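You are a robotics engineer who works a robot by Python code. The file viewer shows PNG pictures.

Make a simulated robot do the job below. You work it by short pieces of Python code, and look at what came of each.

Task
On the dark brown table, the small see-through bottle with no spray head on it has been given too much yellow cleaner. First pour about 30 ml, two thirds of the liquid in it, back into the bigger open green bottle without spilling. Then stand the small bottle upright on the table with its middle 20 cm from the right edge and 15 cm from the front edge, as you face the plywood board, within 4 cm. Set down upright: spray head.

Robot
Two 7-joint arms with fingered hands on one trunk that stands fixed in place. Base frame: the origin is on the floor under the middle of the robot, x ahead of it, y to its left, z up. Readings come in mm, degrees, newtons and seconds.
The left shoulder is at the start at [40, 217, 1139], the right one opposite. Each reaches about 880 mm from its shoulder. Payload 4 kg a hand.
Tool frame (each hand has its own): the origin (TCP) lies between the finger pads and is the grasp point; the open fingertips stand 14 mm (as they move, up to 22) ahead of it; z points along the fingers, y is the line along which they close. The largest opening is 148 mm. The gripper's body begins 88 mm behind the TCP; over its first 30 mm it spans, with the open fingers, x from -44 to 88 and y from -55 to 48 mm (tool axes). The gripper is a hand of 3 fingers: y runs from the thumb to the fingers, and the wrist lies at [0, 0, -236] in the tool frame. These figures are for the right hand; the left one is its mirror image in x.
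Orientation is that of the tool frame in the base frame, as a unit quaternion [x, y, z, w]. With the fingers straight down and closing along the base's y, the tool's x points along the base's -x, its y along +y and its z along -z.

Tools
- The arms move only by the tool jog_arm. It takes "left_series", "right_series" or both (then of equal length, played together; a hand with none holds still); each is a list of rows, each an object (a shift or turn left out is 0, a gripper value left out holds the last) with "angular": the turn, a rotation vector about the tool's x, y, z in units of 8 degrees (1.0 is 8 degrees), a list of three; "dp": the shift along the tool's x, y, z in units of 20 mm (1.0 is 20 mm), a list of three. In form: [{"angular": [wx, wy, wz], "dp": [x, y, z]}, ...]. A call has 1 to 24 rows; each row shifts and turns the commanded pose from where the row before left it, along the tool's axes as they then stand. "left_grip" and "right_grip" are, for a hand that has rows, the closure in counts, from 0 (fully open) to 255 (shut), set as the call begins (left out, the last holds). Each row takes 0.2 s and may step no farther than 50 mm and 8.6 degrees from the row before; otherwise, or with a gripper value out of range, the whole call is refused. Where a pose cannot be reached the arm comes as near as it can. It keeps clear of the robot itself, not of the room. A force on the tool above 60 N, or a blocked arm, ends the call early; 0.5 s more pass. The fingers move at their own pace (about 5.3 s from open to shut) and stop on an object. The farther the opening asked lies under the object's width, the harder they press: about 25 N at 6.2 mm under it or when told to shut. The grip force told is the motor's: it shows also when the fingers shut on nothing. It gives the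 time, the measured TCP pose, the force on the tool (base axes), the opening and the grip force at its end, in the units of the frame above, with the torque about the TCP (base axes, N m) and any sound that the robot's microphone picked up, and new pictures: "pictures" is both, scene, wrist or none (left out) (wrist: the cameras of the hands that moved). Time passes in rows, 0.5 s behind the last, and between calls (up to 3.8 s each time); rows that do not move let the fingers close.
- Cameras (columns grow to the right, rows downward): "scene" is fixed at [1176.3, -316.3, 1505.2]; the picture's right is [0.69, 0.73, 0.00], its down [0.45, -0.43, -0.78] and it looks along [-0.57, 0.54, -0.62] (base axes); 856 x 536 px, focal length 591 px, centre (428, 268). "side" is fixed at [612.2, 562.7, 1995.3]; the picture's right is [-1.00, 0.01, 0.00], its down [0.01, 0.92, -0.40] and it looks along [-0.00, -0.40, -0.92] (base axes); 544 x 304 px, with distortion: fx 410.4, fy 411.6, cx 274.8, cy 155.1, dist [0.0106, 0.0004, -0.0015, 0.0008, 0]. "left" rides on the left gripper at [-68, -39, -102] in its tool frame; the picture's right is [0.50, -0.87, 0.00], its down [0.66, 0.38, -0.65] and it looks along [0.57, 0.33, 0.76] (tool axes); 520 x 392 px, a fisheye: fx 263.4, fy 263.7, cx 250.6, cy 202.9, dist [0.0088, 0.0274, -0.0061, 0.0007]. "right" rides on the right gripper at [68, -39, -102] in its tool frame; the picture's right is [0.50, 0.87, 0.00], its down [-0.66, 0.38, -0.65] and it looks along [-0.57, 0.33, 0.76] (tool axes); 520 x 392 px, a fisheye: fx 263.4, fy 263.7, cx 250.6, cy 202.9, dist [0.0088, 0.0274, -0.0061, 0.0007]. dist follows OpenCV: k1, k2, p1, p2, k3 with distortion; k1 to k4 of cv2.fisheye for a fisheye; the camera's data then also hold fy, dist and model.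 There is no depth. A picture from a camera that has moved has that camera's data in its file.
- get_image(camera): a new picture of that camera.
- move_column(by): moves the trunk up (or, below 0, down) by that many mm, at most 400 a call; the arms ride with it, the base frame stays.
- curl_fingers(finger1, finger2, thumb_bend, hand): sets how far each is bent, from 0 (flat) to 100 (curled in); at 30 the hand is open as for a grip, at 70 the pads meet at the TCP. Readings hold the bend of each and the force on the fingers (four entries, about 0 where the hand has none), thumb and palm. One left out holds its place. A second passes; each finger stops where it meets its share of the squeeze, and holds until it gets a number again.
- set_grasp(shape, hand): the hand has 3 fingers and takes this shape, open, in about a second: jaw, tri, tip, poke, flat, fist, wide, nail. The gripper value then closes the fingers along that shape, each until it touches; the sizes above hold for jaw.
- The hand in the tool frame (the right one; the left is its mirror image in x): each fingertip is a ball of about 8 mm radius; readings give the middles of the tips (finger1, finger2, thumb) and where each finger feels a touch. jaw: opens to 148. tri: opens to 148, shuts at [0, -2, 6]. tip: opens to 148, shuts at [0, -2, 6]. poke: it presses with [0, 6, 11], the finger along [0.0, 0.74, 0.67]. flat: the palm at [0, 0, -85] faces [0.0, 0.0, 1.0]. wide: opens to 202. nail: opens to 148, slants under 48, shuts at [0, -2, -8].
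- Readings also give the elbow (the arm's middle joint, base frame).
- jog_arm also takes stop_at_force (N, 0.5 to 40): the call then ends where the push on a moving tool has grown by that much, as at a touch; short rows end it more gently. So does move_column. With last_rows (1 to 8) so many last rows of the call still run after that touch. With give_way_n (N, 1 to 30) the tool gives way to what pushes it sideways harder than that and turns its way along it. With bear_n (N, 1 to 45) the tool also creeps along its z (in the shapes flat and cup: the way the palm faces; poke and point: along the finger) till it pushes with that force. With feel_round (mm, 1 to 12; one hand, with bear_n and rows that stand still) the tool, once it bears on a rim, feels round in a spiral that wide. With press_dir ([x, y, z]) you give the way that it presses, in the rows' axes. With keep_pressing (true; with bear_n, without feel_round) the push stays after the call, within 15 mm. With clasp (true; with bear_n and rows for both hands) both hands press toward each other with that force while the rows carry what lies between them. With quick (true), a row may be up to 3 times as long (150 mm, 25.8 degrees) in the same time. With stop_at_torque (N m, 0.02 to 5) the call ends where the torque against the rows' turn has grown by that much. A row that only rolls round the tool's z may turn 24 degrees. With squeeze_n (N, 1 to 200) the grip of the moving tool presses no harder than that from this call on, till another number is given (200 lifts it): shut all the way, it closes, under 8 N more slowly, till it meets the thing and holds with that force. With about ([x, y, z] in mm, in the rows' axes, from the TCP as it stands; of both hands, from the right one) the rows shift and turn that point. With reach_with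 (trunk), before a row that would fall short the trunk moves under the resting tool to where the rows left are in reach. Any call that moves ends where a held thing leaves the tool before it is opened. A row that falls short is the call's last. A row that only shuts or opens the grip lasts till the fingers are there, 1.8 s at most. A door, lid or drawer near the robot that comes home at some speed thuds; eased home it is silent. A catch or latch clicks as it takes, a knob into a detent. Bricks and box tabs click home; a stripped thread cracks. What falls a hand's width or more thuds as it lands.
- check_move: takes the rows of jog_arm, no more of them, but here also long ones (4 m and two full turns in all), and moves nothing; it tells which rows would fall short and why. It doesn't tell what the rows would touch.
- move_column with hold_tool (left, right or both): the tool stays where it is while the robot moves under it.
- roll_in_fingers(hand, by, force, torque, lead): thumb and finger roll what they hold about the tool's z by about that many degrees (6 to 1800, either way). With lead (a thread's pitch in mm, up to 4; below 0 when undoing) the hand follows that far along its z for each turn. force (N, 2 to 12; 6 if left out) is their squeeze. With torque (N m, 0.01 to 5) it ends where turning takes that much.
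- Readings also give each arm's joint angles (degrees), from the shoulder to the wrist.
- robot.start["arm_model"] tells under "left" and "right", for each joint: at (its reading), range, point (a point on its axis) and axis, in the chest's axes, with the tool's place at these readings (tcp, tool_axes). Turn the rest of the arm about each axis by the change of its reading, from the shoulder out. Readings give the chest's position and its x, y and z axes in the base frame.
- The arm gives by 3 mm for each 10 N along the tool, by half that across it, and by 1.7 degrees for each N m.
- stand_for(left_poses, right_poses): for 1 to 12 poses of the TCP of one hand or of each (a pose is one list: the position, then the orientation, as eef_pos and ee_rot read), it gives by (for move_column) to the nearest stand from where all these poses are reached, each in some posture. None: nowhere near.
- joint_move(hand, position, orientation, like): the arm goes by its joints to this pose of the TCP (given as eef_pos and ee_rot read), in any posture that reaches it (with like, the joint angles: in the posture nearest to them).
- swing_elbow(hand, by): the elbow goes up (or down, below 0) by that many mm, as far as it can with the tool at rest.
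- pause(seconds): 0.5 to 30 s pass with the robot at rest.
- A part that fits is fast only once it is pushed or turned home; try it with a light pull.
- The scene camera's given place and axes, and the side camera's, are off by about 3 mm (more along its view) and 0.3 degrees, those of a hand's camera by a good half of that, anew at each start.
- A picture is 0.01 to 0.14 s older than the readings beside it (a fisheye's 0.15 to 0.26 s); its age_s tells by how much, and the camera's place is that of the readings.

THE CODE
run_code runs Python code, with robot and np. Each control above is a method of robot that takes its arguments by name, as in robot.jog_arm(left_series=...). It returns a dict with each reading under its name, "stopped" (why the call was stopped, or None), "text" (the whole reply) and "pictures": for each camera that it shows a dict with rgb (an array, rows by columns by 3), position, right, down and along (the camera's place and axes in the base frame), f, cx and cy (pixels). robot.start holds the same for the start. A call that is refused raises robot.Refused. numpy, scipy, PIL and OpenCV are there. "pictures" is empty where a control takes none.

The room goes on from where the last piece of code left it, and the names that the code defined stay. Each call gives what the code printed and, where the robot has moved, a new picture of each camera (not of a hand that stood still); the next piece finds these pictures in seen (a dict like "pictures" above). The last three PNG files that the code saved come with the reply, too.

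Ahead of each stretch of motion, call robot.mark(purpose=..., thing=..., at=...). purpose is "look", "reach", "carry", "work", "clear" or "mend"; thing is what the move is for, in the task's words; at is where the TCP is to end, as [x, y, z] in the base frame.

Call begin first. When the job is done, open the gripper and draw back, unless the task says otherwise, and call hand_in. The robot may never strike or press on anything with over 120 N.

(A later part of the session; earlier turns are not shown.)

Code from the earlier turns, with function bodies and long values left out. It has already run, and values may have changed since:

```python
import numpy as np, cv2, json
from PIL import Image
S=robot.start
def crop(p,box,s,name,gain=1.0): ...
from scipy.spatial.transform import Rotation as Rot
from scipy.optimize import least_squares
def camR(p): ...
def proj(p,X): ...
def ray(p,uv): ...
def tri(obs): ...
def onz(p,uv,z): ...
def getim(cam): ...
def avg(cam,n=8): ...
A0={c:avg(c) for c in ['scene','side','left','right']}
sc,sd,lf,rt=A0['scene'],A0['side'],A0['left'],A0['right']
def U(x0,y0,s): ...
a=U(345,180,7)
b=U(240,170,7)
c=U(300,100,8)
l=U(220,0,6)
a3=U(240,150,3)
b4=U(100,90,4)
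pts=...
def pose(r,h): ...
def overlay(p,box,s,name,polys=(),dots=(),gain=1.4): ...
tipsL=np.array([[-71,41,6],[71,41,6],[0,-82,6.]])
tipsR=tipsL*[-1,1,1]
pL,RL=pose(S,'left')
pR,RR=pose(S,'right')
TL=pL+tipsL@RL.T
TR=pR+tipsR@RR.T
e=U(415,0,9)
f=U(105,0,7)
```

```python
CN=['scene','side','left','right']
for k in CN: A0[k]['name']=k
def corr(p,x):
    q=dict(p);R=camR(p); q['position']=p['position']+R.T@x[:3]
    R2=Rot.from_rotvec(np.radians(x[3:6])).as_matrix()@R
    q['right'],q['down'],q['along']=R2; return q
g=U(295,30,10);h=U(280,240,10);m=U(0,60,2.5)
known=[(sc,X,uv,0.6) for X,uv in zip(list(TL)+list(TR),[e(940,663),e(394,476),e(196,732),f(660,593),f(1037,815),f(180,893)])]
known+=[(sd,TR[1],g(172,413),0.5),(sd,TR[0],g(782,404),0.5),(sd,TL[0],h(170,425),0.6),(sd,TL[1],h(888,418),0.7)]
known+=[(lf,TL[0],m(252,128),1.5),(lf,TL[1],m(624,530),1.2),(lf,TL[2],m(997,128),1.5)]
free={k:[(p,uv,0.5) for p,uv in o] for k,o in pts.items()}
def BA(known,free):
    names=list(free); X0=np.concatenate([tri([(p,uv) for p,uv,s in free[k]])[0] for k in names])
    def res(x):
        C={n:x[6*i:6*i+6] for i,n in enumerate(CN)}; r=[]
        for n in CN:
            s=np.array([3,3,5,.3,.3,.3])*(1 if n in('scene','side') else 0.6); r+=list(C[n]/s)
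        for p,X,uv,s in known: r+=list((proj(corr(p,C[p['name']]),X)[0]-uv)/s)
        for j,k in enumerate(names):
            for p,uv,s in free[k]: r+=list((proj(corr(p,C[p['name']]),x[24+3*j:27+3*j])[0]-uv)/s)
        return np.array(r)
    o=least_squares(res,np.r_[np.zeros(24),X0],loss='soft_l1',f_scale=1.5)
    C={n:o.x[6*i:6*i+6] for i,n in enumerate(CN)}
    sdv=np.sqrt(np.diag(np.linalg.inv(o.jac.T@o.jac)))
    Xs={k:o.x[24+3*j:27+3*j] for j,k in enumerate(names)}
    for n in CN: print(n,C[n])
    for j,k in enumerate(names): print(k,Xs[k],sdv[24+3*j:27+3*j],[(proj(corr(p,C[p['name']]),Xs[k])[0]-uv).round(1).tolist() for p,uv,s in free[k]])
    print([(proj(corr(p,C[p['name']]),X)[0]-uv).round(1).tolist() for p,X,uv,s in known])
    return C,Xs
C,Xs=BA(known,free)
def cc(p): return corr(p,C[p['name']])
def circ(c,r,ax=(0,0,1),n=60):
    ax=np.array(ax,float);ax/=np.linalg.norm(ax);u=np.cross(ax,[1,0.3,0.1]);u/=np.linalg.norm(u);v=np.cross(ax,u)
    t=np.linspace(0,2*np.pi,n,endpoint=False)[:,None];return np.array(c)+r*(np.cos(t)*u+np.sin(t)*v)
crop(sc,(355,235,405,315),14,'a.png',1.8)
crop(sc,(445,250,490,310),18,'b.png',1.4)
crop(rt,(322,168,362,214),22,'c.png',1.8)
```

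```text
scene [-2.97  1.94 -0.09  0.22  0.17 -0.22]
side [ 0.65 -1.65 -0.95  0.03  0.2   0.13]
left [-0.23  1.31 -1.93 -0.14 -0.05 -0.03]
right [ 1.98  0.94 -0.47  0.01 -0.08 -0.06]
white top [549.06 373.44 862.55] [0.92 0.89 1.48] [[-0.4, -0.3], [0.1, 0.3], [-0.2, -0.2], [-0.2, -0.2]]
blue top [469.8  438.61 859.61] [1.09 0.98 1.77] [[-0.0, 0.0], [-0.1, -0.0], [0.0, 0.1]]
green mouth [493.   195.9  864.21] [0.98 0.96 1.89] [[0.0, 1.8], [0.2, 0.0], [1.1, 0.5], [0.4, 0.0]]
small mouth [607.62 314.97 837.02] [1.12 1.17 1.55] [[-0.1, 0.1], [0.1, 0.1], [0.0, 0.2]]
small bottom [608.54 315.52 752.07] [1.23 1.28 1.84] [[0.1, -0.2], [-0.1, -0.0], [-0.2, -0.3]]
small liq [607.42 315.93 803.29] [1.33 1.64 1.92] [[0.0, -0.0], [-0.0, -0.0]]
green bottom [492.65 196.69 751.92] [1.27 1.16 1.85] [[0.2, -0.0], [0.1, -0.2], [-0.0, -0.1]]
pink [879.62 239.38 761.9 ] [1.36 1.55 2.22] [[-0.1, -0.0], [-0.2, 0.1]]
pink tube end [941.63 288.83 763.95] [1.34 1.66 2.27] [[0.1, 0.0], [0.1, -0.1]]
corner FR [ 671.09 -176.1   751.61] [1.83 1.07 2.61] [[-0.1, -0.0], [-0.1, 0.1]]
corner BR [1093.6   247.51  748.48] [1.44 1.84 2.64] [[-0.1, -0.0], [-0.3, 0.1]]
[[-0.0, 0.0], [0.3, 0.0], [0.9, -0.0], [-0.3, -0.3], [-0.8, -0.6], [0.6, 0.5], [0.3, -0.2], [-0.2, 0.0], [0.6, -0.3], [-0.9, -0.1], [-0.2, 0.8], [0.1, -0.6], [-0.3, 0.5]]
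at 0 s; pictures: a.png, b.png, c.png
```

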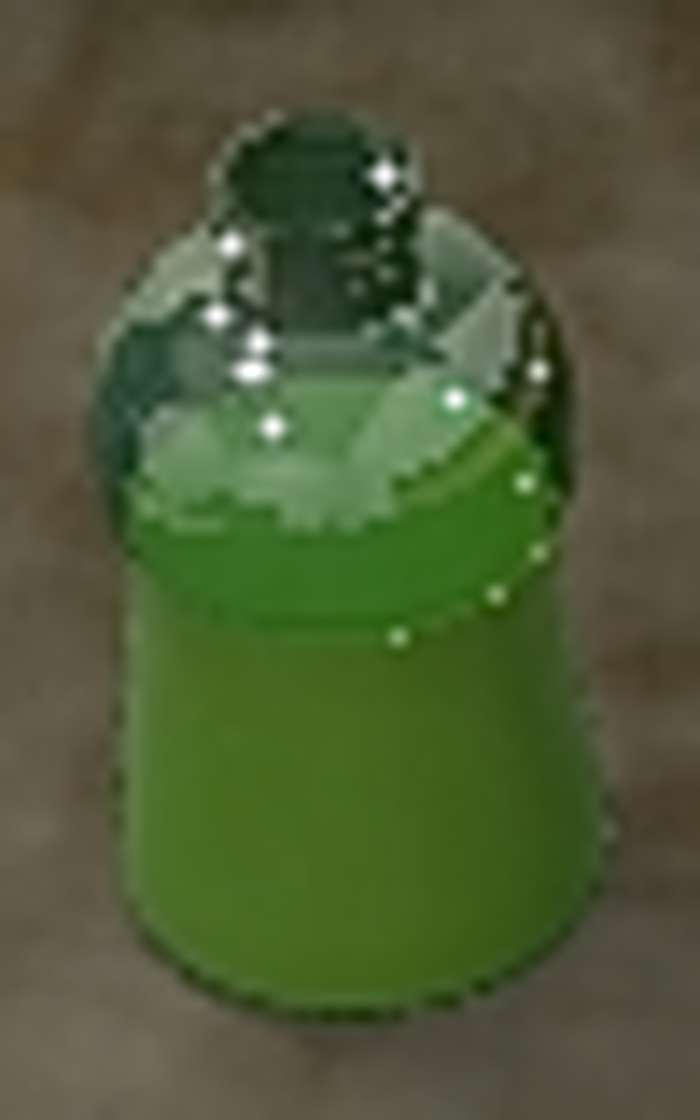

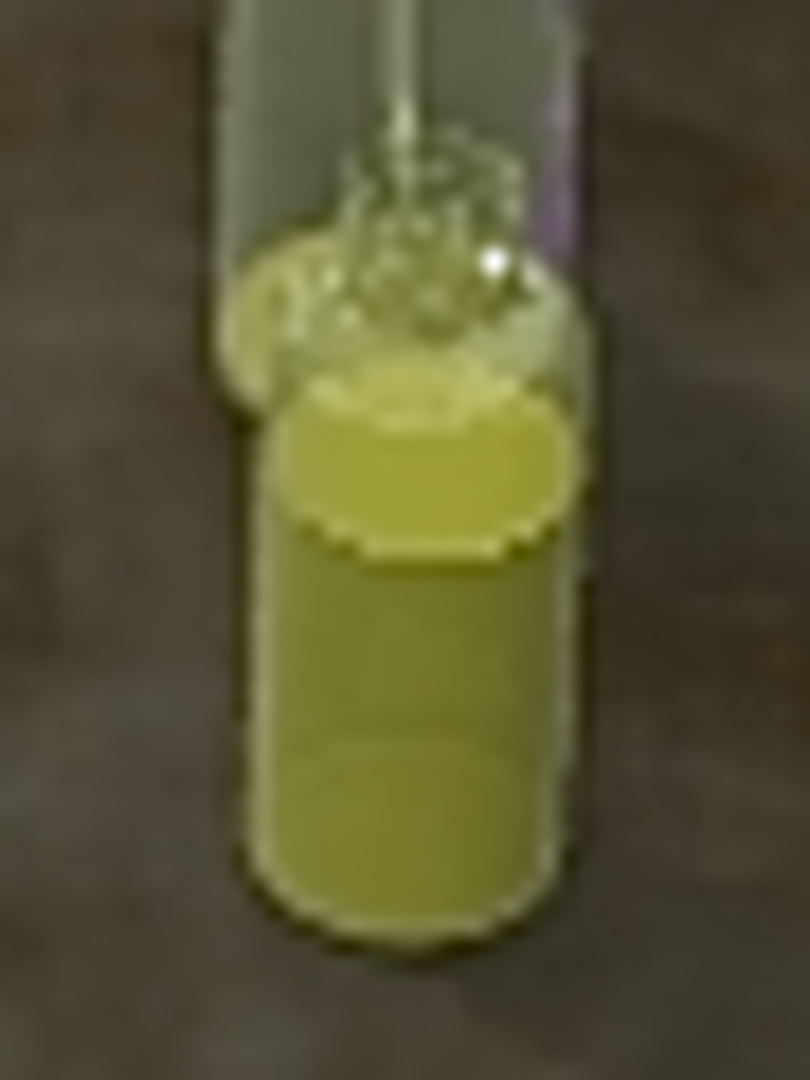

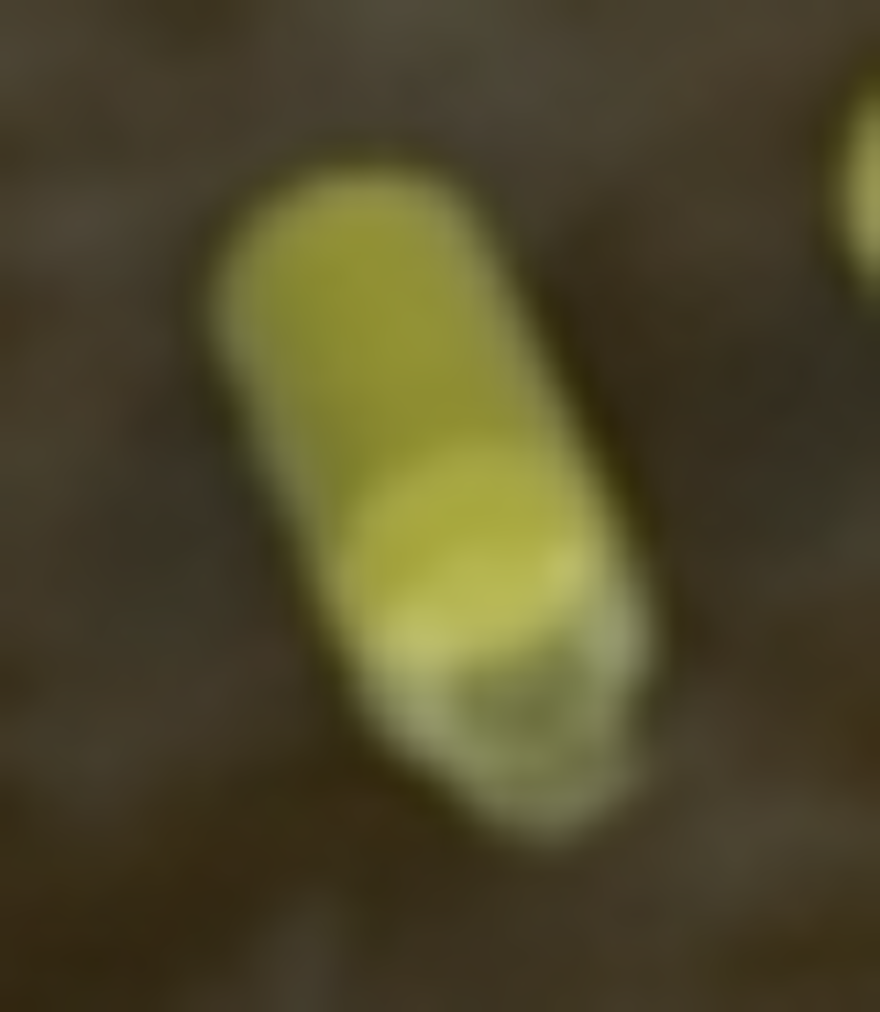

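```python
ZT=750.
B=np.array([608.2,315.3]); G=np.array([492.8,196.4]); W=np.array([549,373.4]); BL=np.array([469.8,438.6])
ringsB=lambda: [circ([*B,ZT+h],r) for h,r in [(3,17),(53,16.5),(66,17),(74,9.5),(87,9.5)]]
ringsG=lambda: [circ([*G,ZT+h],r) for h,r in [(3,32),(62,28.5),(80,31),(100,13),(116,13)]]
ims=[overlay(cc(sc),(355,235,405,315),12,'a.png',polys=ringsG(),gain=1.8),overlay(cc(sc),(445,250,490,310),16,'a.png',polys=ringsB())]
Image.fromarray(np.hstack(ims)).save('a.png')
overlay(cc(rt),(310,105,370,212),10,'b.png',polys=ringsG()+ringsB(),gain=2)
overlay(cc(lf),(335,0,410,35),16,'c.png',polys=ringsG(),gain=2)
# table edges
q=cc(sc)
for n,uv in [('front1',a3(68,950)),('front2',a3(316,56)),('right1',a3(90,983)),('right2',a3(1300,1013)),('back1',a3(1330,985)),('back2',a3(1020,68)),('left1',a3(330,48)),('left2',a3(1000,56))]: print(n,onz(q,uv,ZT))
```

```text
front1 [ 658.45 -163.34  750.  ]
front2 [ 46.92 448.06 750.  ]
right1 [ 680.97 -165.06  750.  ]
right2 [1080.92  233.56  750.  ]
back1 [1083.36  256.96  750.  ]
back2 [477.19 866.25 750.  ]
left1 [ 44.11 465.31 750.  ]
left2 [453.29 870.98 750.  ]
at 0 s; pictures: a.png, b.png, c.png
```

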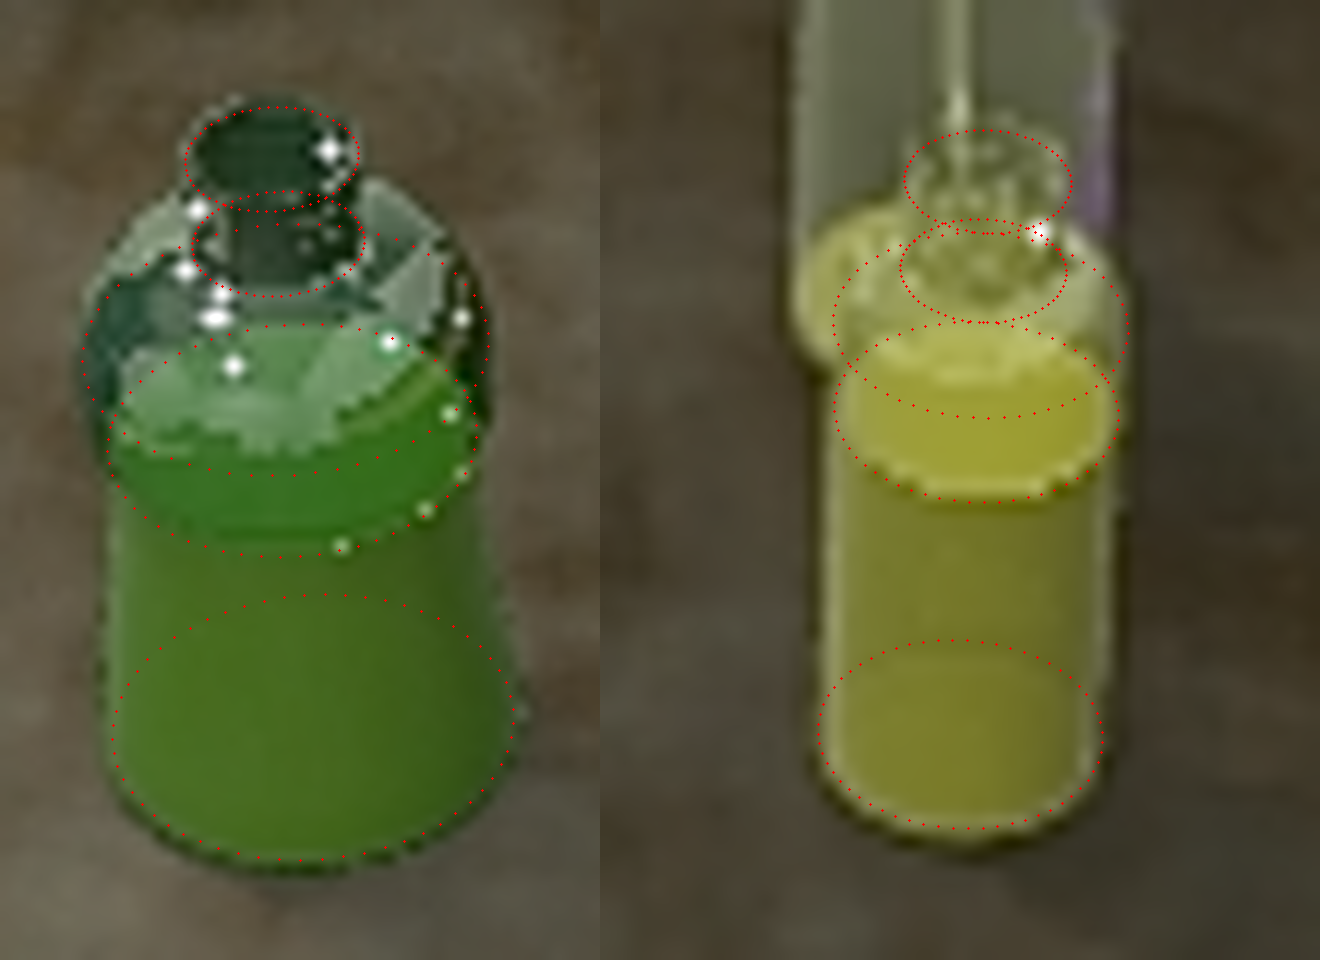

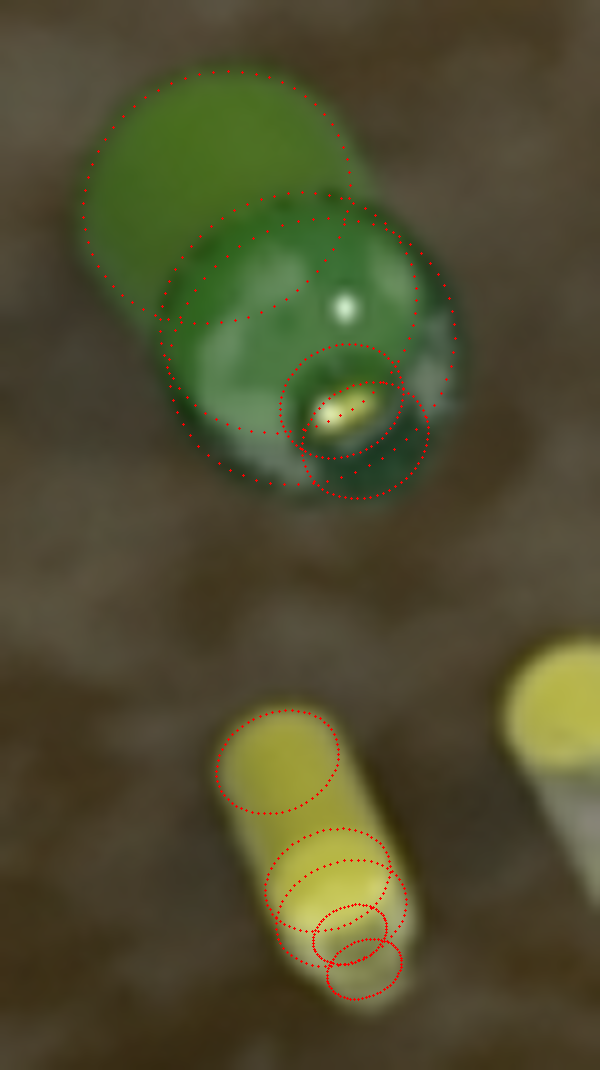

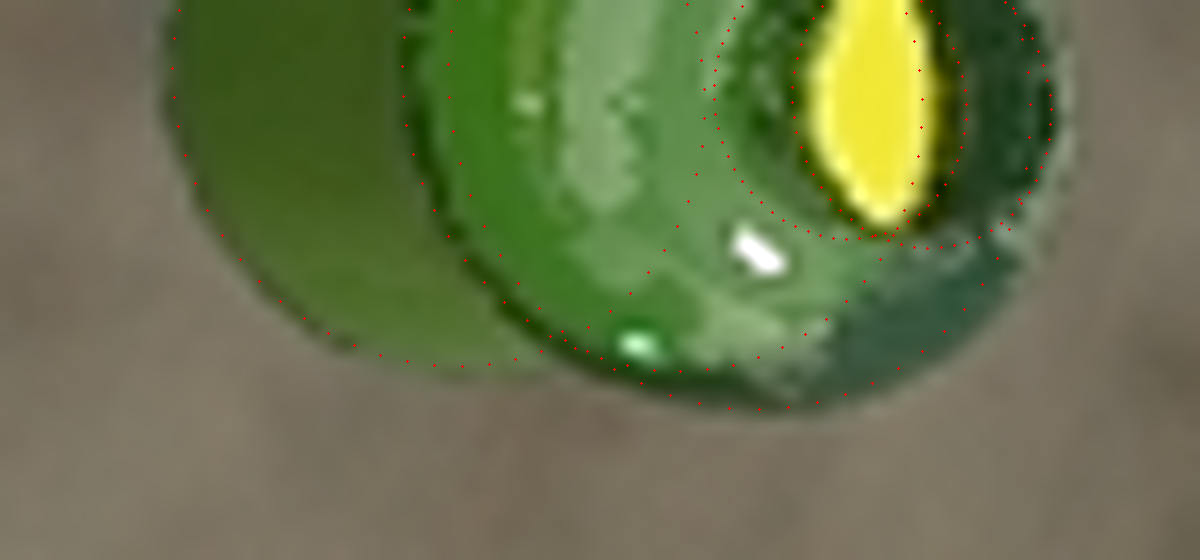

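```python
TGT=np.array([635.4,71.7])
AM=S['arm_model']['left']; at=np.array(AM['at']); PT=np.array(AM['point']); AX=np.array(AM['axis']); AX/=np.linalg.norm(AX,axis=1)[:,None]; RG=np.array(AM['range'])
CP=np.array(S['chest position']); CA=np.array(S['chest axes']).T
def fk(q,dz=0):
    R=np.eye(3);t=np.zeros(3);P_=[]
    for i in range(7):
        P_.append(R@PT[i]+t)
        Ri=Rot.from_rotvec(AX[i]*np.radians(q[i]-at[i])).as_matrix()
        t=R@(PT[i]-Ri@PT[i])+t; R=R@Ri
    cp=CP+[0,0,dz]
    return cp+CA@(R@np.array(AM['tcp'])+t), CA@R@np.array(AM['tool_axes']).T, cp+np.array(P_)@CA.T
def ik(p,R,q0,dz=0,w=0.02):
    def f(q):
        a,b,_=fk(q,dz)
        return np.r_[(a-p),np.degrees(Rot.from_matrix(b@R.T).as_rotvec())*4,w*(q-q0),w*3*((q-RG.mean(1))/(RG[:,1]-RG[:,0])*2)**5]
    o=least_squares(f,np.clip(q0,RG[:,0]+.1,RG[:,1]-.1),bounds=(RG[:,0],RG[:,1]))
    return o.x,np.linalg.norm(o.fun[:6])
def Rg(az,pitch):
    # az: heading the fingers point to; pitch: below the horizontal
    a,p=np.radians(az),np.radians(pitch); f=np.array([np.cos(a),np.sin(a),0]); up=np.array([0,0,1.])
    z=f*np.cos(p)-up*np.sin(p); y=np.cross(up,f); x=np.cross(y,z); return np.c_[x,y,z]
print(fk(at)[0], Rg(0,90))
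from scipy.spatial.transform import Slerp
def follow(ws,q,dz,n=6,pr=True):
    p0,R0,_=fk(q,dz)
    for name,p,R in ws:
        sl=Slerp([0,1],Rot.from_matrix([R0,R])); em=0; 
        for t in np.linspace(0,1,n+1)[1:]:
            q,e_=ik(p0+(p-p0)*t,sl(t).as_matrix(),q,dz); em=max(em,e_)
        J=fk(q,dz)[2]
        if pr: print('%-8s'%name,q.round(0),'err %.1f'%em,'elbow',J[3].round(0),'wrist',J[5].round(0))
        p0,R0=p,R
    return q
def plan(phi,az1,az2,az3):
    c=np.array([0,-17,-3.]); h0=42; R=Rg(az1,phi); ax=R.T@[0,0,1]; mouth=c+ax*(90-h0)
    pg=np.r_[B,ZT+h0]-R@c
    ws=[('pre',pg+[0,0,120],R),('grasp',pg,R),('lift',pg+[0,0,140],R)]
    for t in (40,65,78,92):
        R2=Rg(az2,phi+t); ws.append(('tilt%d'%t,np.r_[G,883+(40 if t<50 else 0)]-R2@mouth,R2))
    ws.append(ws[3])
    R3=Rg(az3,phi); ws.append(('place',np.r_[TGT,ZT+h0]-R3@c,R3))
    return ws
for dz in (0,-100):
  for args in [(40,30,30,0),(40,30,0,-20),(40,30,-45,-45)]:
    print(dz,args); follow(plan(*args),at,dz)
```

```text
[ 491.57  421.71 1144.33] [[-1.  0.  0.]
 [ 0.  1.  0.]
 [-0.  0. -1.]]
0 (40, 30, 30, 0)
pre      [ 112.   39. -138.  113. -164.   84.    9.] err 0.1 elbow [ 325.  430. 1228.] wrist [ 445.  241. 1062.]
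grasp    [ 100.   29. -147.  101. -164.   73.   25.] err 16.5 elbow [ 367.  380. 1174.] wrist [463. 236. 954.]
lift     [ 119.   34. -146.  113. -158.   77.   15.] err 12.9 elbow [ 324.  409. 1269.] wrist [ 445.  241. 1081.]
tilt40   [ 115.   34. -130.  119. -113.   73.    1.] err 0.0 elbow [ 335.  400. 1257.] wrist [ 423.  175. 1115.]
tilt65   [ 106.   37. -124.  101.  -87.   77.  -31.] err 0.0 elbow [ 340.  417. 1205.] wrist [ 499.  219. 1087.]
tilt78   [ 102.   36. -122.   90.  -77.   88.  -48.] err 0.0 elbow [ 346.  413. 1188.] wrist [ 538.  242. 1078.]
tilt92   [  98.   34. -122.   76.  -70.  103.  -65.] err 0.0 elbow [ 358.  398. 1167.] wrist [ 578.  265. 1058.]
tilt40   [ 112.   36. -126.  119. -116.   77.   -1.] err 0.0 elbow [ 335.  409. 1242.] wrist [ 423.  175. 1115.]
place    [ 100.    5. -147.   94. -164.   59.   27.] err 12.4 elbow [ 405.  231. 1178.] wrist [467.  80. 951.]
0 (40, 30, 0, -20)
pre      [ 112.   39. -138.  113. -164.   84.    9.] err 0.1 elbow [ 325.  430. 1228.] wrist [ 445.  241. 1062.]
grasp    [ 100.   29. -147.  101. -164.   73.   25.] err 16.5 elbow [ 367.  380. 1174.] wrist [463. 236. 954.]
lift     [ 119.   34. -146.  113. -158.   77.   15.] err 12.9 elbow [ 324.  409. 1269.] wrist [ 445.  241. 1081.]
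tilt40   [ 121.   36. -139.  120. -109.   59.  -29.] err 0.0 elbow [ 316.  416. 1276.] wrist [ 421.  213. 1115.]
tilt65   [ 111.   31. -135.   98.  -82.   77.  -64.] err 0.0 elbow [ 350.  387. 1237.] wrist [ 509.  213. 1087.]
tilt78   [ 108.   27. -136.   85.  -75.   93.  -81.] err 0.0 elbow [ 367.  361. 1223.] wrist [ 555.  213. 1078.]
tilt92   [ 104.   20. -139.   69.  -73.  113. -101.] err 0.0 elbow [ 386.  322. 1200.] wrist [ 600.  213. 1058.]
tilt40   [ 117.   39. -132.  120. -112.   66.  -31.] err 0.0 elbow [ 314.  431. 1254.] wrist [ 422.  213. 1115.]
place    [  74.   31. -100.   93. -164.   51.  -34.] err 15.9 elbow [ 353.  382. 1043.] wrist [490. 155. 953.]
0 (40, 30, -45, -45)
pre      [ 112.   39. -138.  113. -164.   84.    9.] err 0.1 elbow [ 325.  430. 1228.] wrist [ 445.  241. 1062.]
grasp    [ 100.   29. -147.  101. -164.   73.   25.] err 16.5 elbow [ 367.  380. 1174.] wrist [463. 236. 954.]
lift     [ 119.   34. -146.  113. -158.   77.   15.] err 12.9 elbow [ 324.  409. 1269.] wrist [ 445.  241. 1081.]
tilt40   [ 121.   40. -142.  112.  -92.   52.  -90.] err 0.0 elbow [ 304.  435. 1272.] wrist [ 454.  259. 1115.]
tilt65   [ 116.   23. -145.   96.  -83.   74. -106.] err 0.0 elbow [ 360.  345. 1265.] wrist [ 517.  197. 1087.]
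tilt78   [ 113.   15. -147.   86.  -80.   89. -117.] err 0.0 elbow [ 378.  296. 1256.] wrist [ 549.  164. 1078.]
tilt92   [ 108.    9. -147.   74.  -87.  110. -130.] err 0.0 elbow [ 395.  255. 1226.] wrist [ 581.  132. 1058.]
tilt40   [ 113.   46. -128.  112. -102.   65.  -92.] err 0.0 elbow [ 298.  460. 1230.] wrist [ 454.  259. 1115.]
place    [  77.   34. -106.   84. -128.   21.  -67.] err 0.0 elbow [ 349.  396. 1058.] wrist [521. 210. 942.]
-100 (40, 30, 30, 0)
pre      [ 108.   48. -111.  114. -164.  103.  -22.] err 0.0 elbow [ 294.  471. 1111.] wrist [ 445.  241. 1061.]
grasp    [ 112.   35. -144.  112. -164.   79.   16.] err 0.0 elbow [ 336.  413. 1133.] wrist [445. 241. 941.]
lift     [ 131.   38. -141.  114. -146.   79.    0.] err 0.0 elbow [ 284.  424. 1218.] wrist [ 445.  241. 1081.]
tilt40   [ 126.   36. -124.  118. -102.   83.  -11.] err 0.0 elbow [ 302.  409. 1209.] wrist [ 423.  175. 1115.]
tilt65   [ 116.   38. -121.  101.  -83.   89.  -36.] err 0.0 elbow [ 319.  421. 1160.] wrist [ 499.  219. 1087.]
tilt78   [ 113.   37. -120.   90.  -75.  100.  -50.] err 0.0 elbow [ 329.  416. 1144.] wrist [ 538.  242. 1078.]
tilt92   [ 109.   35. -121.   78.  -70.  114.  -65.] err 0.0 elbow [ 344.  403. 1125.] wrist [ 578.  265. 1058.]
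tilt40   [ 124.   37. -121.  118. -105.   86.  -12.] err 0.0 elbow [ 304.  414. 1199.] wrist [ 423.  175. 1115.]
place    [ 104.   17. -130.  105. -164.   71.    6.] err 0.0 elbow [ 390.  304. 1107.] wrist [457.  89. 941.]
-100 (40, 30, 0, -20)
pre      [ 108.   48. -111.  114. -164.  103.  -22.] err 0.0 elbow [ 294.  471. 1111.] wrist [ 445.  241. 1061.]
grasp    [ 112.   35. -144.  112. -164.   79.   16.] err 0.0 elbow [ 336.  413. 1133.] wrist [445. 241. 941.]
lift     [ 131.   38. -141.  114. -146.   79.    0.] err 0.0 elbow [ 284.  424. 1218.] wrist [ 445.  241. 1081.]
tilt40   [ 130.   40. -130.  118.  -99.   74.  -43.] err 0.0 elbow [ 279.  433. 1213.] wrist [ 422.  213. 1115.]
tilt65   [ 121.   33. -130.   98.  -81.   91.  -70.] err 0.0 elbow [ 323.  397. 1187.] wrist [ 509.  213. 1087.]
tilt78   [ 118.   28. -133.   86.  -76.  106.  -86.] err 0.0 elbow [ 344.  368. 1178.] wrist [ 555.  213. 1078.]
tilt92   [ 114.   21. -138.   71.  -76.  126. -106.] err 0.0 elbow [ 368.  328. 1161.] wrist [ 600.  213. 1058.]
tilt40   [ 127.   42. -126.  118. -102.   78.  -44.] err 0.0 elbow [ 282.  441. 1199.] wrist [ 422.  213. 1115.]
place    [  96.   30. -118.  104. -163.   53.  -16.] err 0.0 elbow [ 368.  378. 1061.] wrist [474. 149. 941.]
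-100 (40, 30, -45, -45)
pre      [ 108.   48. -111.  114. -164.  103.  -22.] err 0.0 elbow [ 294.  471. 1111.] wrist [ 445.  241. 1061.]
grasp    [ 112.   35. -144.  112. -164.   79.   16.] err 0.0 elbow [ 336.  413. 1133.] wrist [445. 241. 941.]
lift     [ 131.   38. -141.  114. -146.   79.    0.] err 0.0 elbow [ 284.  424. 1218.] wrist [ 445.  241. 1081.]
tilt40   [ 130.   43. -134.  110.  -87.   69. -102.] err 0.0 elbow [ 270.  448. 1206.] wrist [ 454.  259. 1115.]
tilt65   [ 125.   26. -140.   96.  -82.   88. -114.] err 0.0 elbow [ 329.  359. 1215.] wrist [ 517.  197. 1087.]
tilt78   [ 123.   17. -144.   87.  -82.  102. -125.] err 0.0 elbow [ 350.  306. 1214.] wrist [ 549.  164. 1078.]
tilt92   [ 119.    9. -147.   76.  -89.  121. -140.] err 0.0 elbow [ 371.  258. 1193.] wrist [ 581.  132. 1058.]
tilt40   [ 124.   46. -124.  110.  -94.   77. -102.] err 0.0 elbow [ 274.  463. 1178.] wrist [ 454.  259. 1115.]
place    [  89.   37. -107.   93. -120.   28.  -71.] err 0.0 elbow [ 349.  413. 1026.] wrist [521. 210. 942.]
at 0 s; pictures: none, as the robot has not moved
```

```python
def rel_row(p0,R0,p1,R1):
    return {'dp':(R0.T@(p1-p0)/20).tolist(),'angular':(np.degrees(Rot.from_matrix(R0.T@R1).as_rotvec())/8).tolist()}
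def rows_for(ws,p0,R0):
    rows=[]
    for w in ws:
        p,R=w[-2],w[-1]; rows.append(rel_row(p0,R0,p,R)); p0,R0=p,R
    return rows
def hand_pts(rf,rt_):
    L=[]
    for ang,r in [(150,rf),(30,rf),(270,rt_)]:
        d=np.array([np.cos(np.radians(ang)),np.sin(np.radians(ang)),0]); z=-75.6+np.sqrt(89.6**2-(r-45)**2)
        K=[(r,z),(r,z-18),(40+(r-40)*0.62+7,z-50),(40,-92)]
        for (r0,z0),(r1,z1) in zip(K[:-1],K[1:]):
            for t in np.linspace(0,1,6): L.append([*(d*(r0+(r1-r0)*t)+[0,0,z0+(z1-z0)*t]),8.5 if z0==z else 11])
    for z,r in [(-88,52),(-88,25),(-100,55),(-120,50),(-140,48),(-160,48),(-180,48),(-200,50),(-236,55)]:
        for X in circ([0,0,z],r,n=36): L.append([*X,0])
    L.append([-68,-39,-106,20])
    return np.array(L)
profG=np.array([(33,0),(33,15),(29,60),(32,80),(28,92),(14,101),(14,118),(0,118)],float)
profW=np.array([(20,0),(20,72),(11,80),(11,97),(8.5,98),(8.5,113),(0,113)],float)
profB=np.array([(0,0),(17.5,0),(17.5,66),(15,72),(10,76),(10,90),(0,90)],float)
def sdist(prof,rz):
    poly=np.vstack([[-5,prof[0,1]],prof,[-5,prof[-1,1]]]).astype(np.float32)
    return np.array([-cv2.pointPolygonTest(poly,(float(a),float(b)),True) for a,b in rz])
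def clear(H,p,R,c,prof):
    X=p+H[:,:3]@R.T
    return (sdist(prof,np.c_[np.linalg.norm(X[:,:2]-c,axis=1),X[:,2]-ZT])-H[:,3]).min()
H=hand_pts(14,62)
for phi in (40,45,50):
  for az in (0,10,20,30):
    ws=plan(phi,az,20,-30); _,pg,R=ws[1]
    cw=min(clear(H,pg+[0,0,k],R,W,profW) for k in (0,20,40,60)); cg=min(clear(H,pg+[0,0,k],R,G,profG) for k in (0,20,40))
    r=robot.check_move(left_series=rows_for(ws,pL,RL))
    print(phi,az,'white %.0f green %.0f'%(cw,cg),r['text'][:400])
```

```text
40 0 white -7 green 58 left hand would fall short: row 2, 3 (row 2: joint 5 at its end (1 is at the shoulder); short by 103.0 mm and 0.0 degrees; another posture of the arm reaches the last pose; with reach_with the robot looks for a place from which the rows are in reach)
left fingertips at the last pose, as now bent (base frame): [[709.0, 95.0, 842.0], [630.0, 141.0, 733.0], [608.0, 11.0, 787.0]]
40 10 white -1 green 47 left hand would fall short: row 1, 2, 3 (row 1: joint 5 at its end (1 is at the shoulder); short by 9.0 mm and 2.0 degrees; another posture of the arm reaches the last pose; with reach_with the robot looks for a place from which the rows are in reach)
left fingertips at the last pose, as now bent (base frame): [[709.0, 95.0, 842.0], [630.0, 141.0, 733.0], [608.0, 11.0, 787.0]]
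40 20 white 10 green 33 left hand would fall short: row 2, 3 (row 2: joint 3, 5 at its end (1 is at the shoulder); short by 121.0 mm and 1.0 degrees; another posture of the arm reaches the last pose; with reach_with the robot looks for a place from which the rows are in reach)
left fingertips at the last pose, as now bent (base frame): [[709.0, 95.0, 842.0], [630.0, 141.0, 733.0], [608.0, 11.0, 787.0]]
40 30 white 21 green 18 left hand would fall short: row 2, 3 (row 2: joint 3, 5 at its end (1 is at the shoulder); short by 81.0 mm and 1.0 degrees; another posture of the arm reaches the last pose; with reach_with the robot looks for a place from which the rows are in reach)
left fingertips at the last pose, as now bent (base frame): [[709.0, 95.0, 842.0], [630.0, 141.0, 733.0], [608.0, 11.0, 787.0]]
45 0 white -7 green 61 left hand would fall short: row 2 (row 2: joint 5 at its end (1 is at the shoulder); short by 27.0 mm and 0.0 degrees; another posture of the arm reaches the last pose; with reach_with the robot looks for a place from which the rows are in reach)
left fingertips at the last pose, as now bent (base frame): [[712.0, 93.0, 837.0], [625.0, 143.0, 737.0], [608.0, 12.0, 787.0]]
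45 10 white -1 green 50 left hand would fall short: row 2, 3 (row 2: joint 5 at its end (1 is at the shoulder); short by 70.0 mm and 0.0 degrees; another posture of the arm reaches the last pose; with reach_with the robot looks for a place from which the rows are in reach)
left fingertips at the last pose, as now bent (base frame): [[712.0, 93.0, 837.0], [625.0, 143.0, 737.0], [608.0, 12.0, 787.0]]
45 20 white 7 green 40 left hand would fall short: row 2 (row 2: joint 3, 5 at its end (1 is at the shoulder); short by 42.0 mm and 1.0 degrees; another posture of the arm reaches the last pose; with reach_with the robot looks for a place from which the rows are in reach)
left fingertips at the last pose, as now bent (base frame): [[712.0, 93.0, 837.0], [626.0, 143.0, 737.0], [608.0, 12.0, 787.0]]
45 30 white 19 green 26 every row is in reach
left fingertips at the last pose, as now bent (base frame): [[712.0, 93.0, 837.0], [626.0, 143.0, 737.0], [608.0, 12.0, 787.0]]
50 0 white -7 green 65 every row is in reach
left fingertips at the last pose, as now bent (base frame): [[716.0, 91.0, 832.0], [621.0, 146.0, 741.0], [607.0, 12.0, 786.0]]
50 10 white -2 green 54 every row is in reach
left fingertips at the last pose, as now bent (base frame): [[715.0, 91.0, 832.0], [621.0, 146.0, 741.0], [607.0, 12.0, 786.0]]
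50 20 white 4 green 45 every row is in reach
left fingertips at the last pose, as now bent (base frame): [[716.0, 91.0, 832.0], [621.0, 146.0, 741.0], [607.0, 12.0, 786.0]]
50 30 white 16 green 36 every row is in reach
left fingertips at the last pose, as now bent (base frame): [[716.0, 91.0, 832.0], [621.0, 146.0, 741.0], [607.0, 12.0, 786.0]]
at 0 s; pictures: scene, side
```

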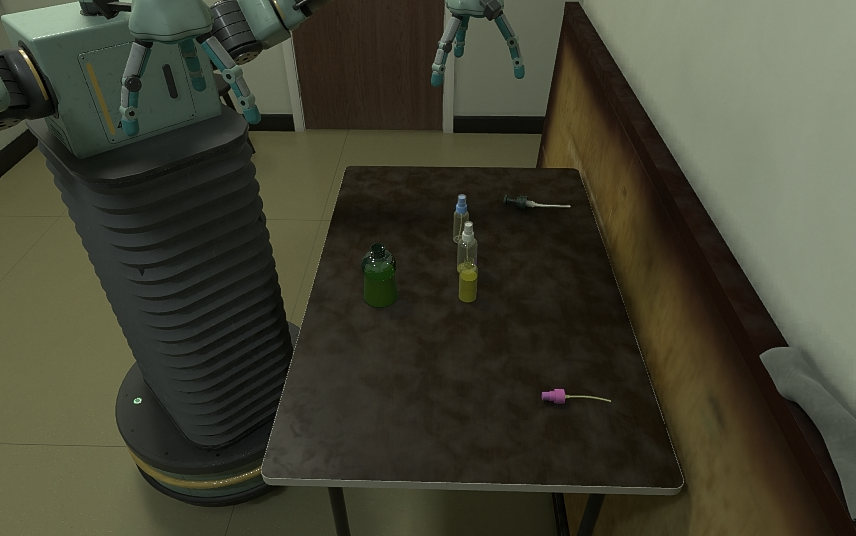

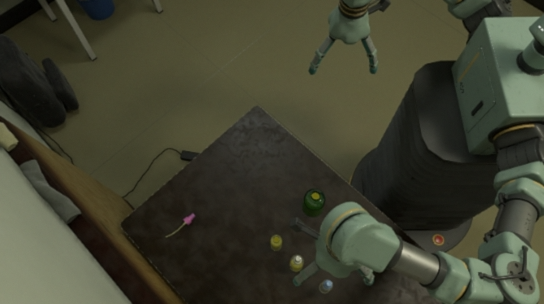

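```python
from scipy.interpolate import CubicSpline, PchipInterpolator
from scipy.spatial.transform import RotationSpline
PHI=42; H0=40; CT=np.array([0,-19,1.5]); R1=Rg(30,PHI); PG=np.r_[B,ZT+H0]-R1@CT
H=hand_pts(22,58)
for el in (42,55,65,75,90):
    d=-Rg(30,el)[:,2]
    print(el,[round(min(clear(H,PG+d*k,R1,c_,pr) for k in range(0,140,10)),1) for c_,pr in ((W,profW),(G,profG),(B,profB))])
def show(r,keys=('clock','stopped','left_eef_pos','left_ee_rot','left_force','left_torque','left_gripper_width','left_gripper_force','left_bend','left_finger forces','left_fingertips','left_joint angles','left_elbow','chest position')):
    for ln in r['text'].split('\n'):
        if not ln.startswith('right_'): print(ln)
robot.mark(purpose='reach',thing='small see-through bottle with no spray head',at=PG.round(0).tolist())
r=robot.curl_fingers(finger1=62,finger2=62,thumb_bend=43,hand='left')
r=robot.move_column(by=-130); show(r)
last=r
p0,R0=pose(r,'left')
ws=plan(PHI,30,30,-30); ws[0]=('pre',PG-Rg(30,70)[:,2]*110,R1)
print(robot.check_move(left_series=rows_for(ws,p0,R0))['text'])
```

```text
42 [np.float64(17.1), np.float64(13.8), np.float64(1.5)]
55 [np.float64(17.1), np.float64(20.7), np.float64(1.7)]
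65 [np.float64(17.1), np.float64(20.7), np.float64(1.9)]
75 [np.float64(17.1), np.float64(20.7), np.float64(2.2)]
90 [np.float64(17.1), np.float64(20.7), np.float64(2.2)]
clock: 4.3
left_eef_pos: [492.4, 423.0, 1014.3]
left_ee_rot: [0.0, 1.0, -0.001, -0.001]
left_force: [0.8, -0.2, -0.1]
left_torque: [-0.03, 0.0, 0.0]
left_gripper_width: 57.1
left_gripper_force: 0.1
left_shape: fingers
left_bend: [62.0, 62.0, 44.0]
left_finger forces: [0.0, 0.0, 0.1, 0.0, 0.1, 0.1]
left_fingertips: [[-20.1, 11.0, 6.2], [20.1, 10.1, 6.3], [0.2, -58.6, 6.0]]
left_joint angles: [128.7, 52.7, -108.5, 74.9, -124.2, 138.7, -121.5]
left_elbow: [239.6, 489.4, 1155.9]
trunk travel left (down, up): [-180.0, 326.0]
chest position: [4.3, 2.0, 1010.2]
chest axes: [[1.0, 0.0, -0.0041], [0.0, 1.0, -0.0014], [0.0041, 0.0014, 1.0]]
every row is in reach
left fingertips at the last pose, as now bent (base frame): [[670.0, 86.0, 800.0], [646.0, 99.0, 770.0], [624.0, 33.0, 785.0]]
at 4 s; pictures: scene, right, left, side
```

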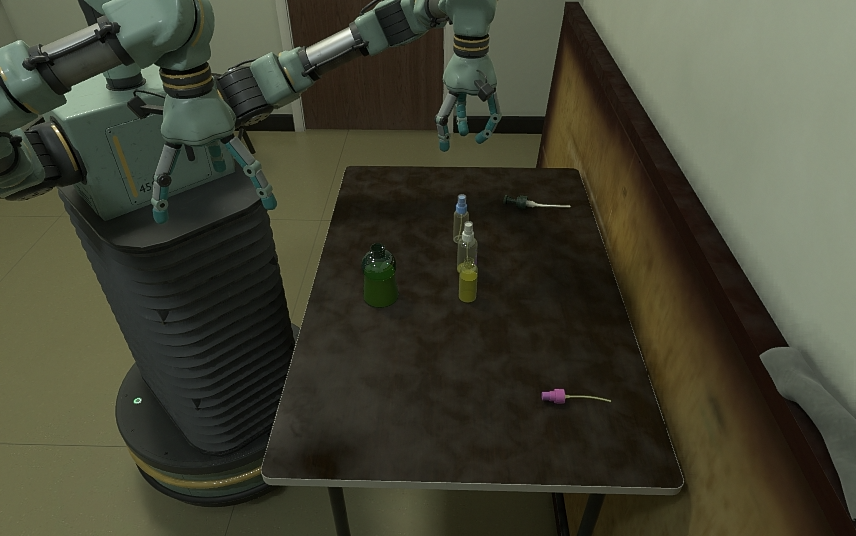

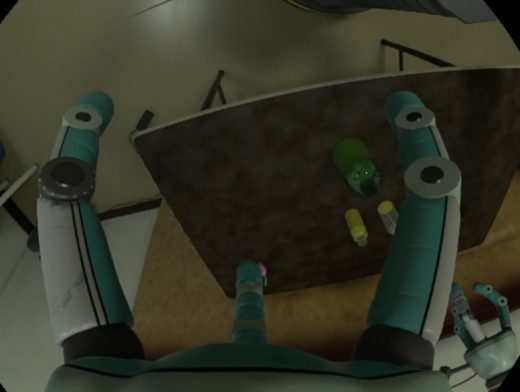

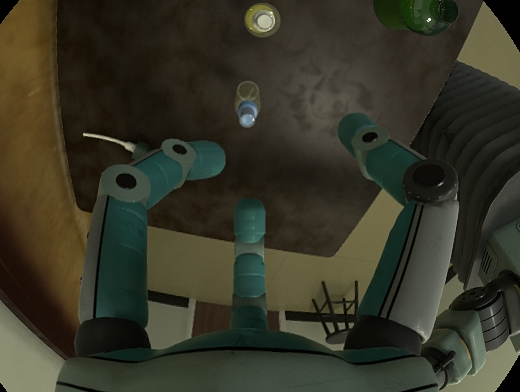

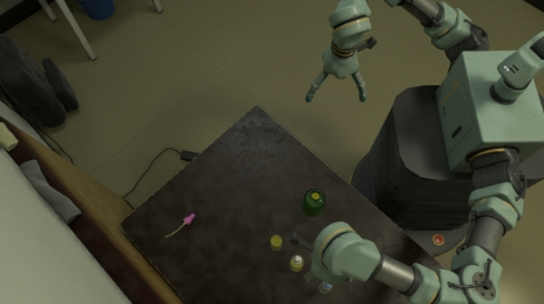

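```python
def snap(cams=CN,n=6):
    D={}
    for k in cams: D[k]=avg(k,n); D[k]['name']=k
    return D
A1=snap(); P1=pose(last,'left'); P1R=pose(last,'right')
def joint(p,PR,uv,ang,off):
    q=cc(p); o=PR[1].T@(q['position']-PR[0]); d=PR[1].T@ray(q,uv)
    e_=np.array([np.cos(np.radians(ang)),np.sin(np.radians(ang)),0]); n=np.cross([0,0,1],e_); n*=np.sign(n@o)
    X=o+d*(off-n@o)/(n@d); return np.array([X@e_,X[2]])
print('open',[joint(lf,(pL,RL),uv,150,9.5) for uv in [(75,176),(90,120.5)]])
print('62',[joint(A1['left'],P1,uv,150,9.5) for uv in [(126,181),(179,149)]])
print('thumb44',[joint(A1['left'],P1,uv,270,o_) for uv,o_ in [((431,174),12),((370,135),9.5)]])
tips=np.array([[-19.5,11,6],[19.5,11,6],[0,-58.5,6.]])
overlay(cc(A1['left']),(0,0,520,392),2.5,'a.png',dots=P1[0]+tips@P1[1].T,polys=[circ([*G,868],13.5)])
overlay(cc(A1['scene']),(420,40,520,160),9,'b.png',dots=P1[0]+tips@P1[1].T)
overlay(cc(A1['right']),(325,130,405,255),9,'c.png',polys=[circ([*G,868],13.5),circ([*B,840],9.5),circ([*B,753],17.5),circ([*B,803],16.5)],gain=2.2);
```

```text
open [array([ 65.25, -48.03]), array([ 76.2, -18.1])]
62 [array([ 52.52, -38.96]), array([40.61, -8.32])]
thumb44 [array([ 67.45, -48.08]), array([ 60.06, -12.49])]
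at 4 s; pictures: a.png, b.png, c.png
```

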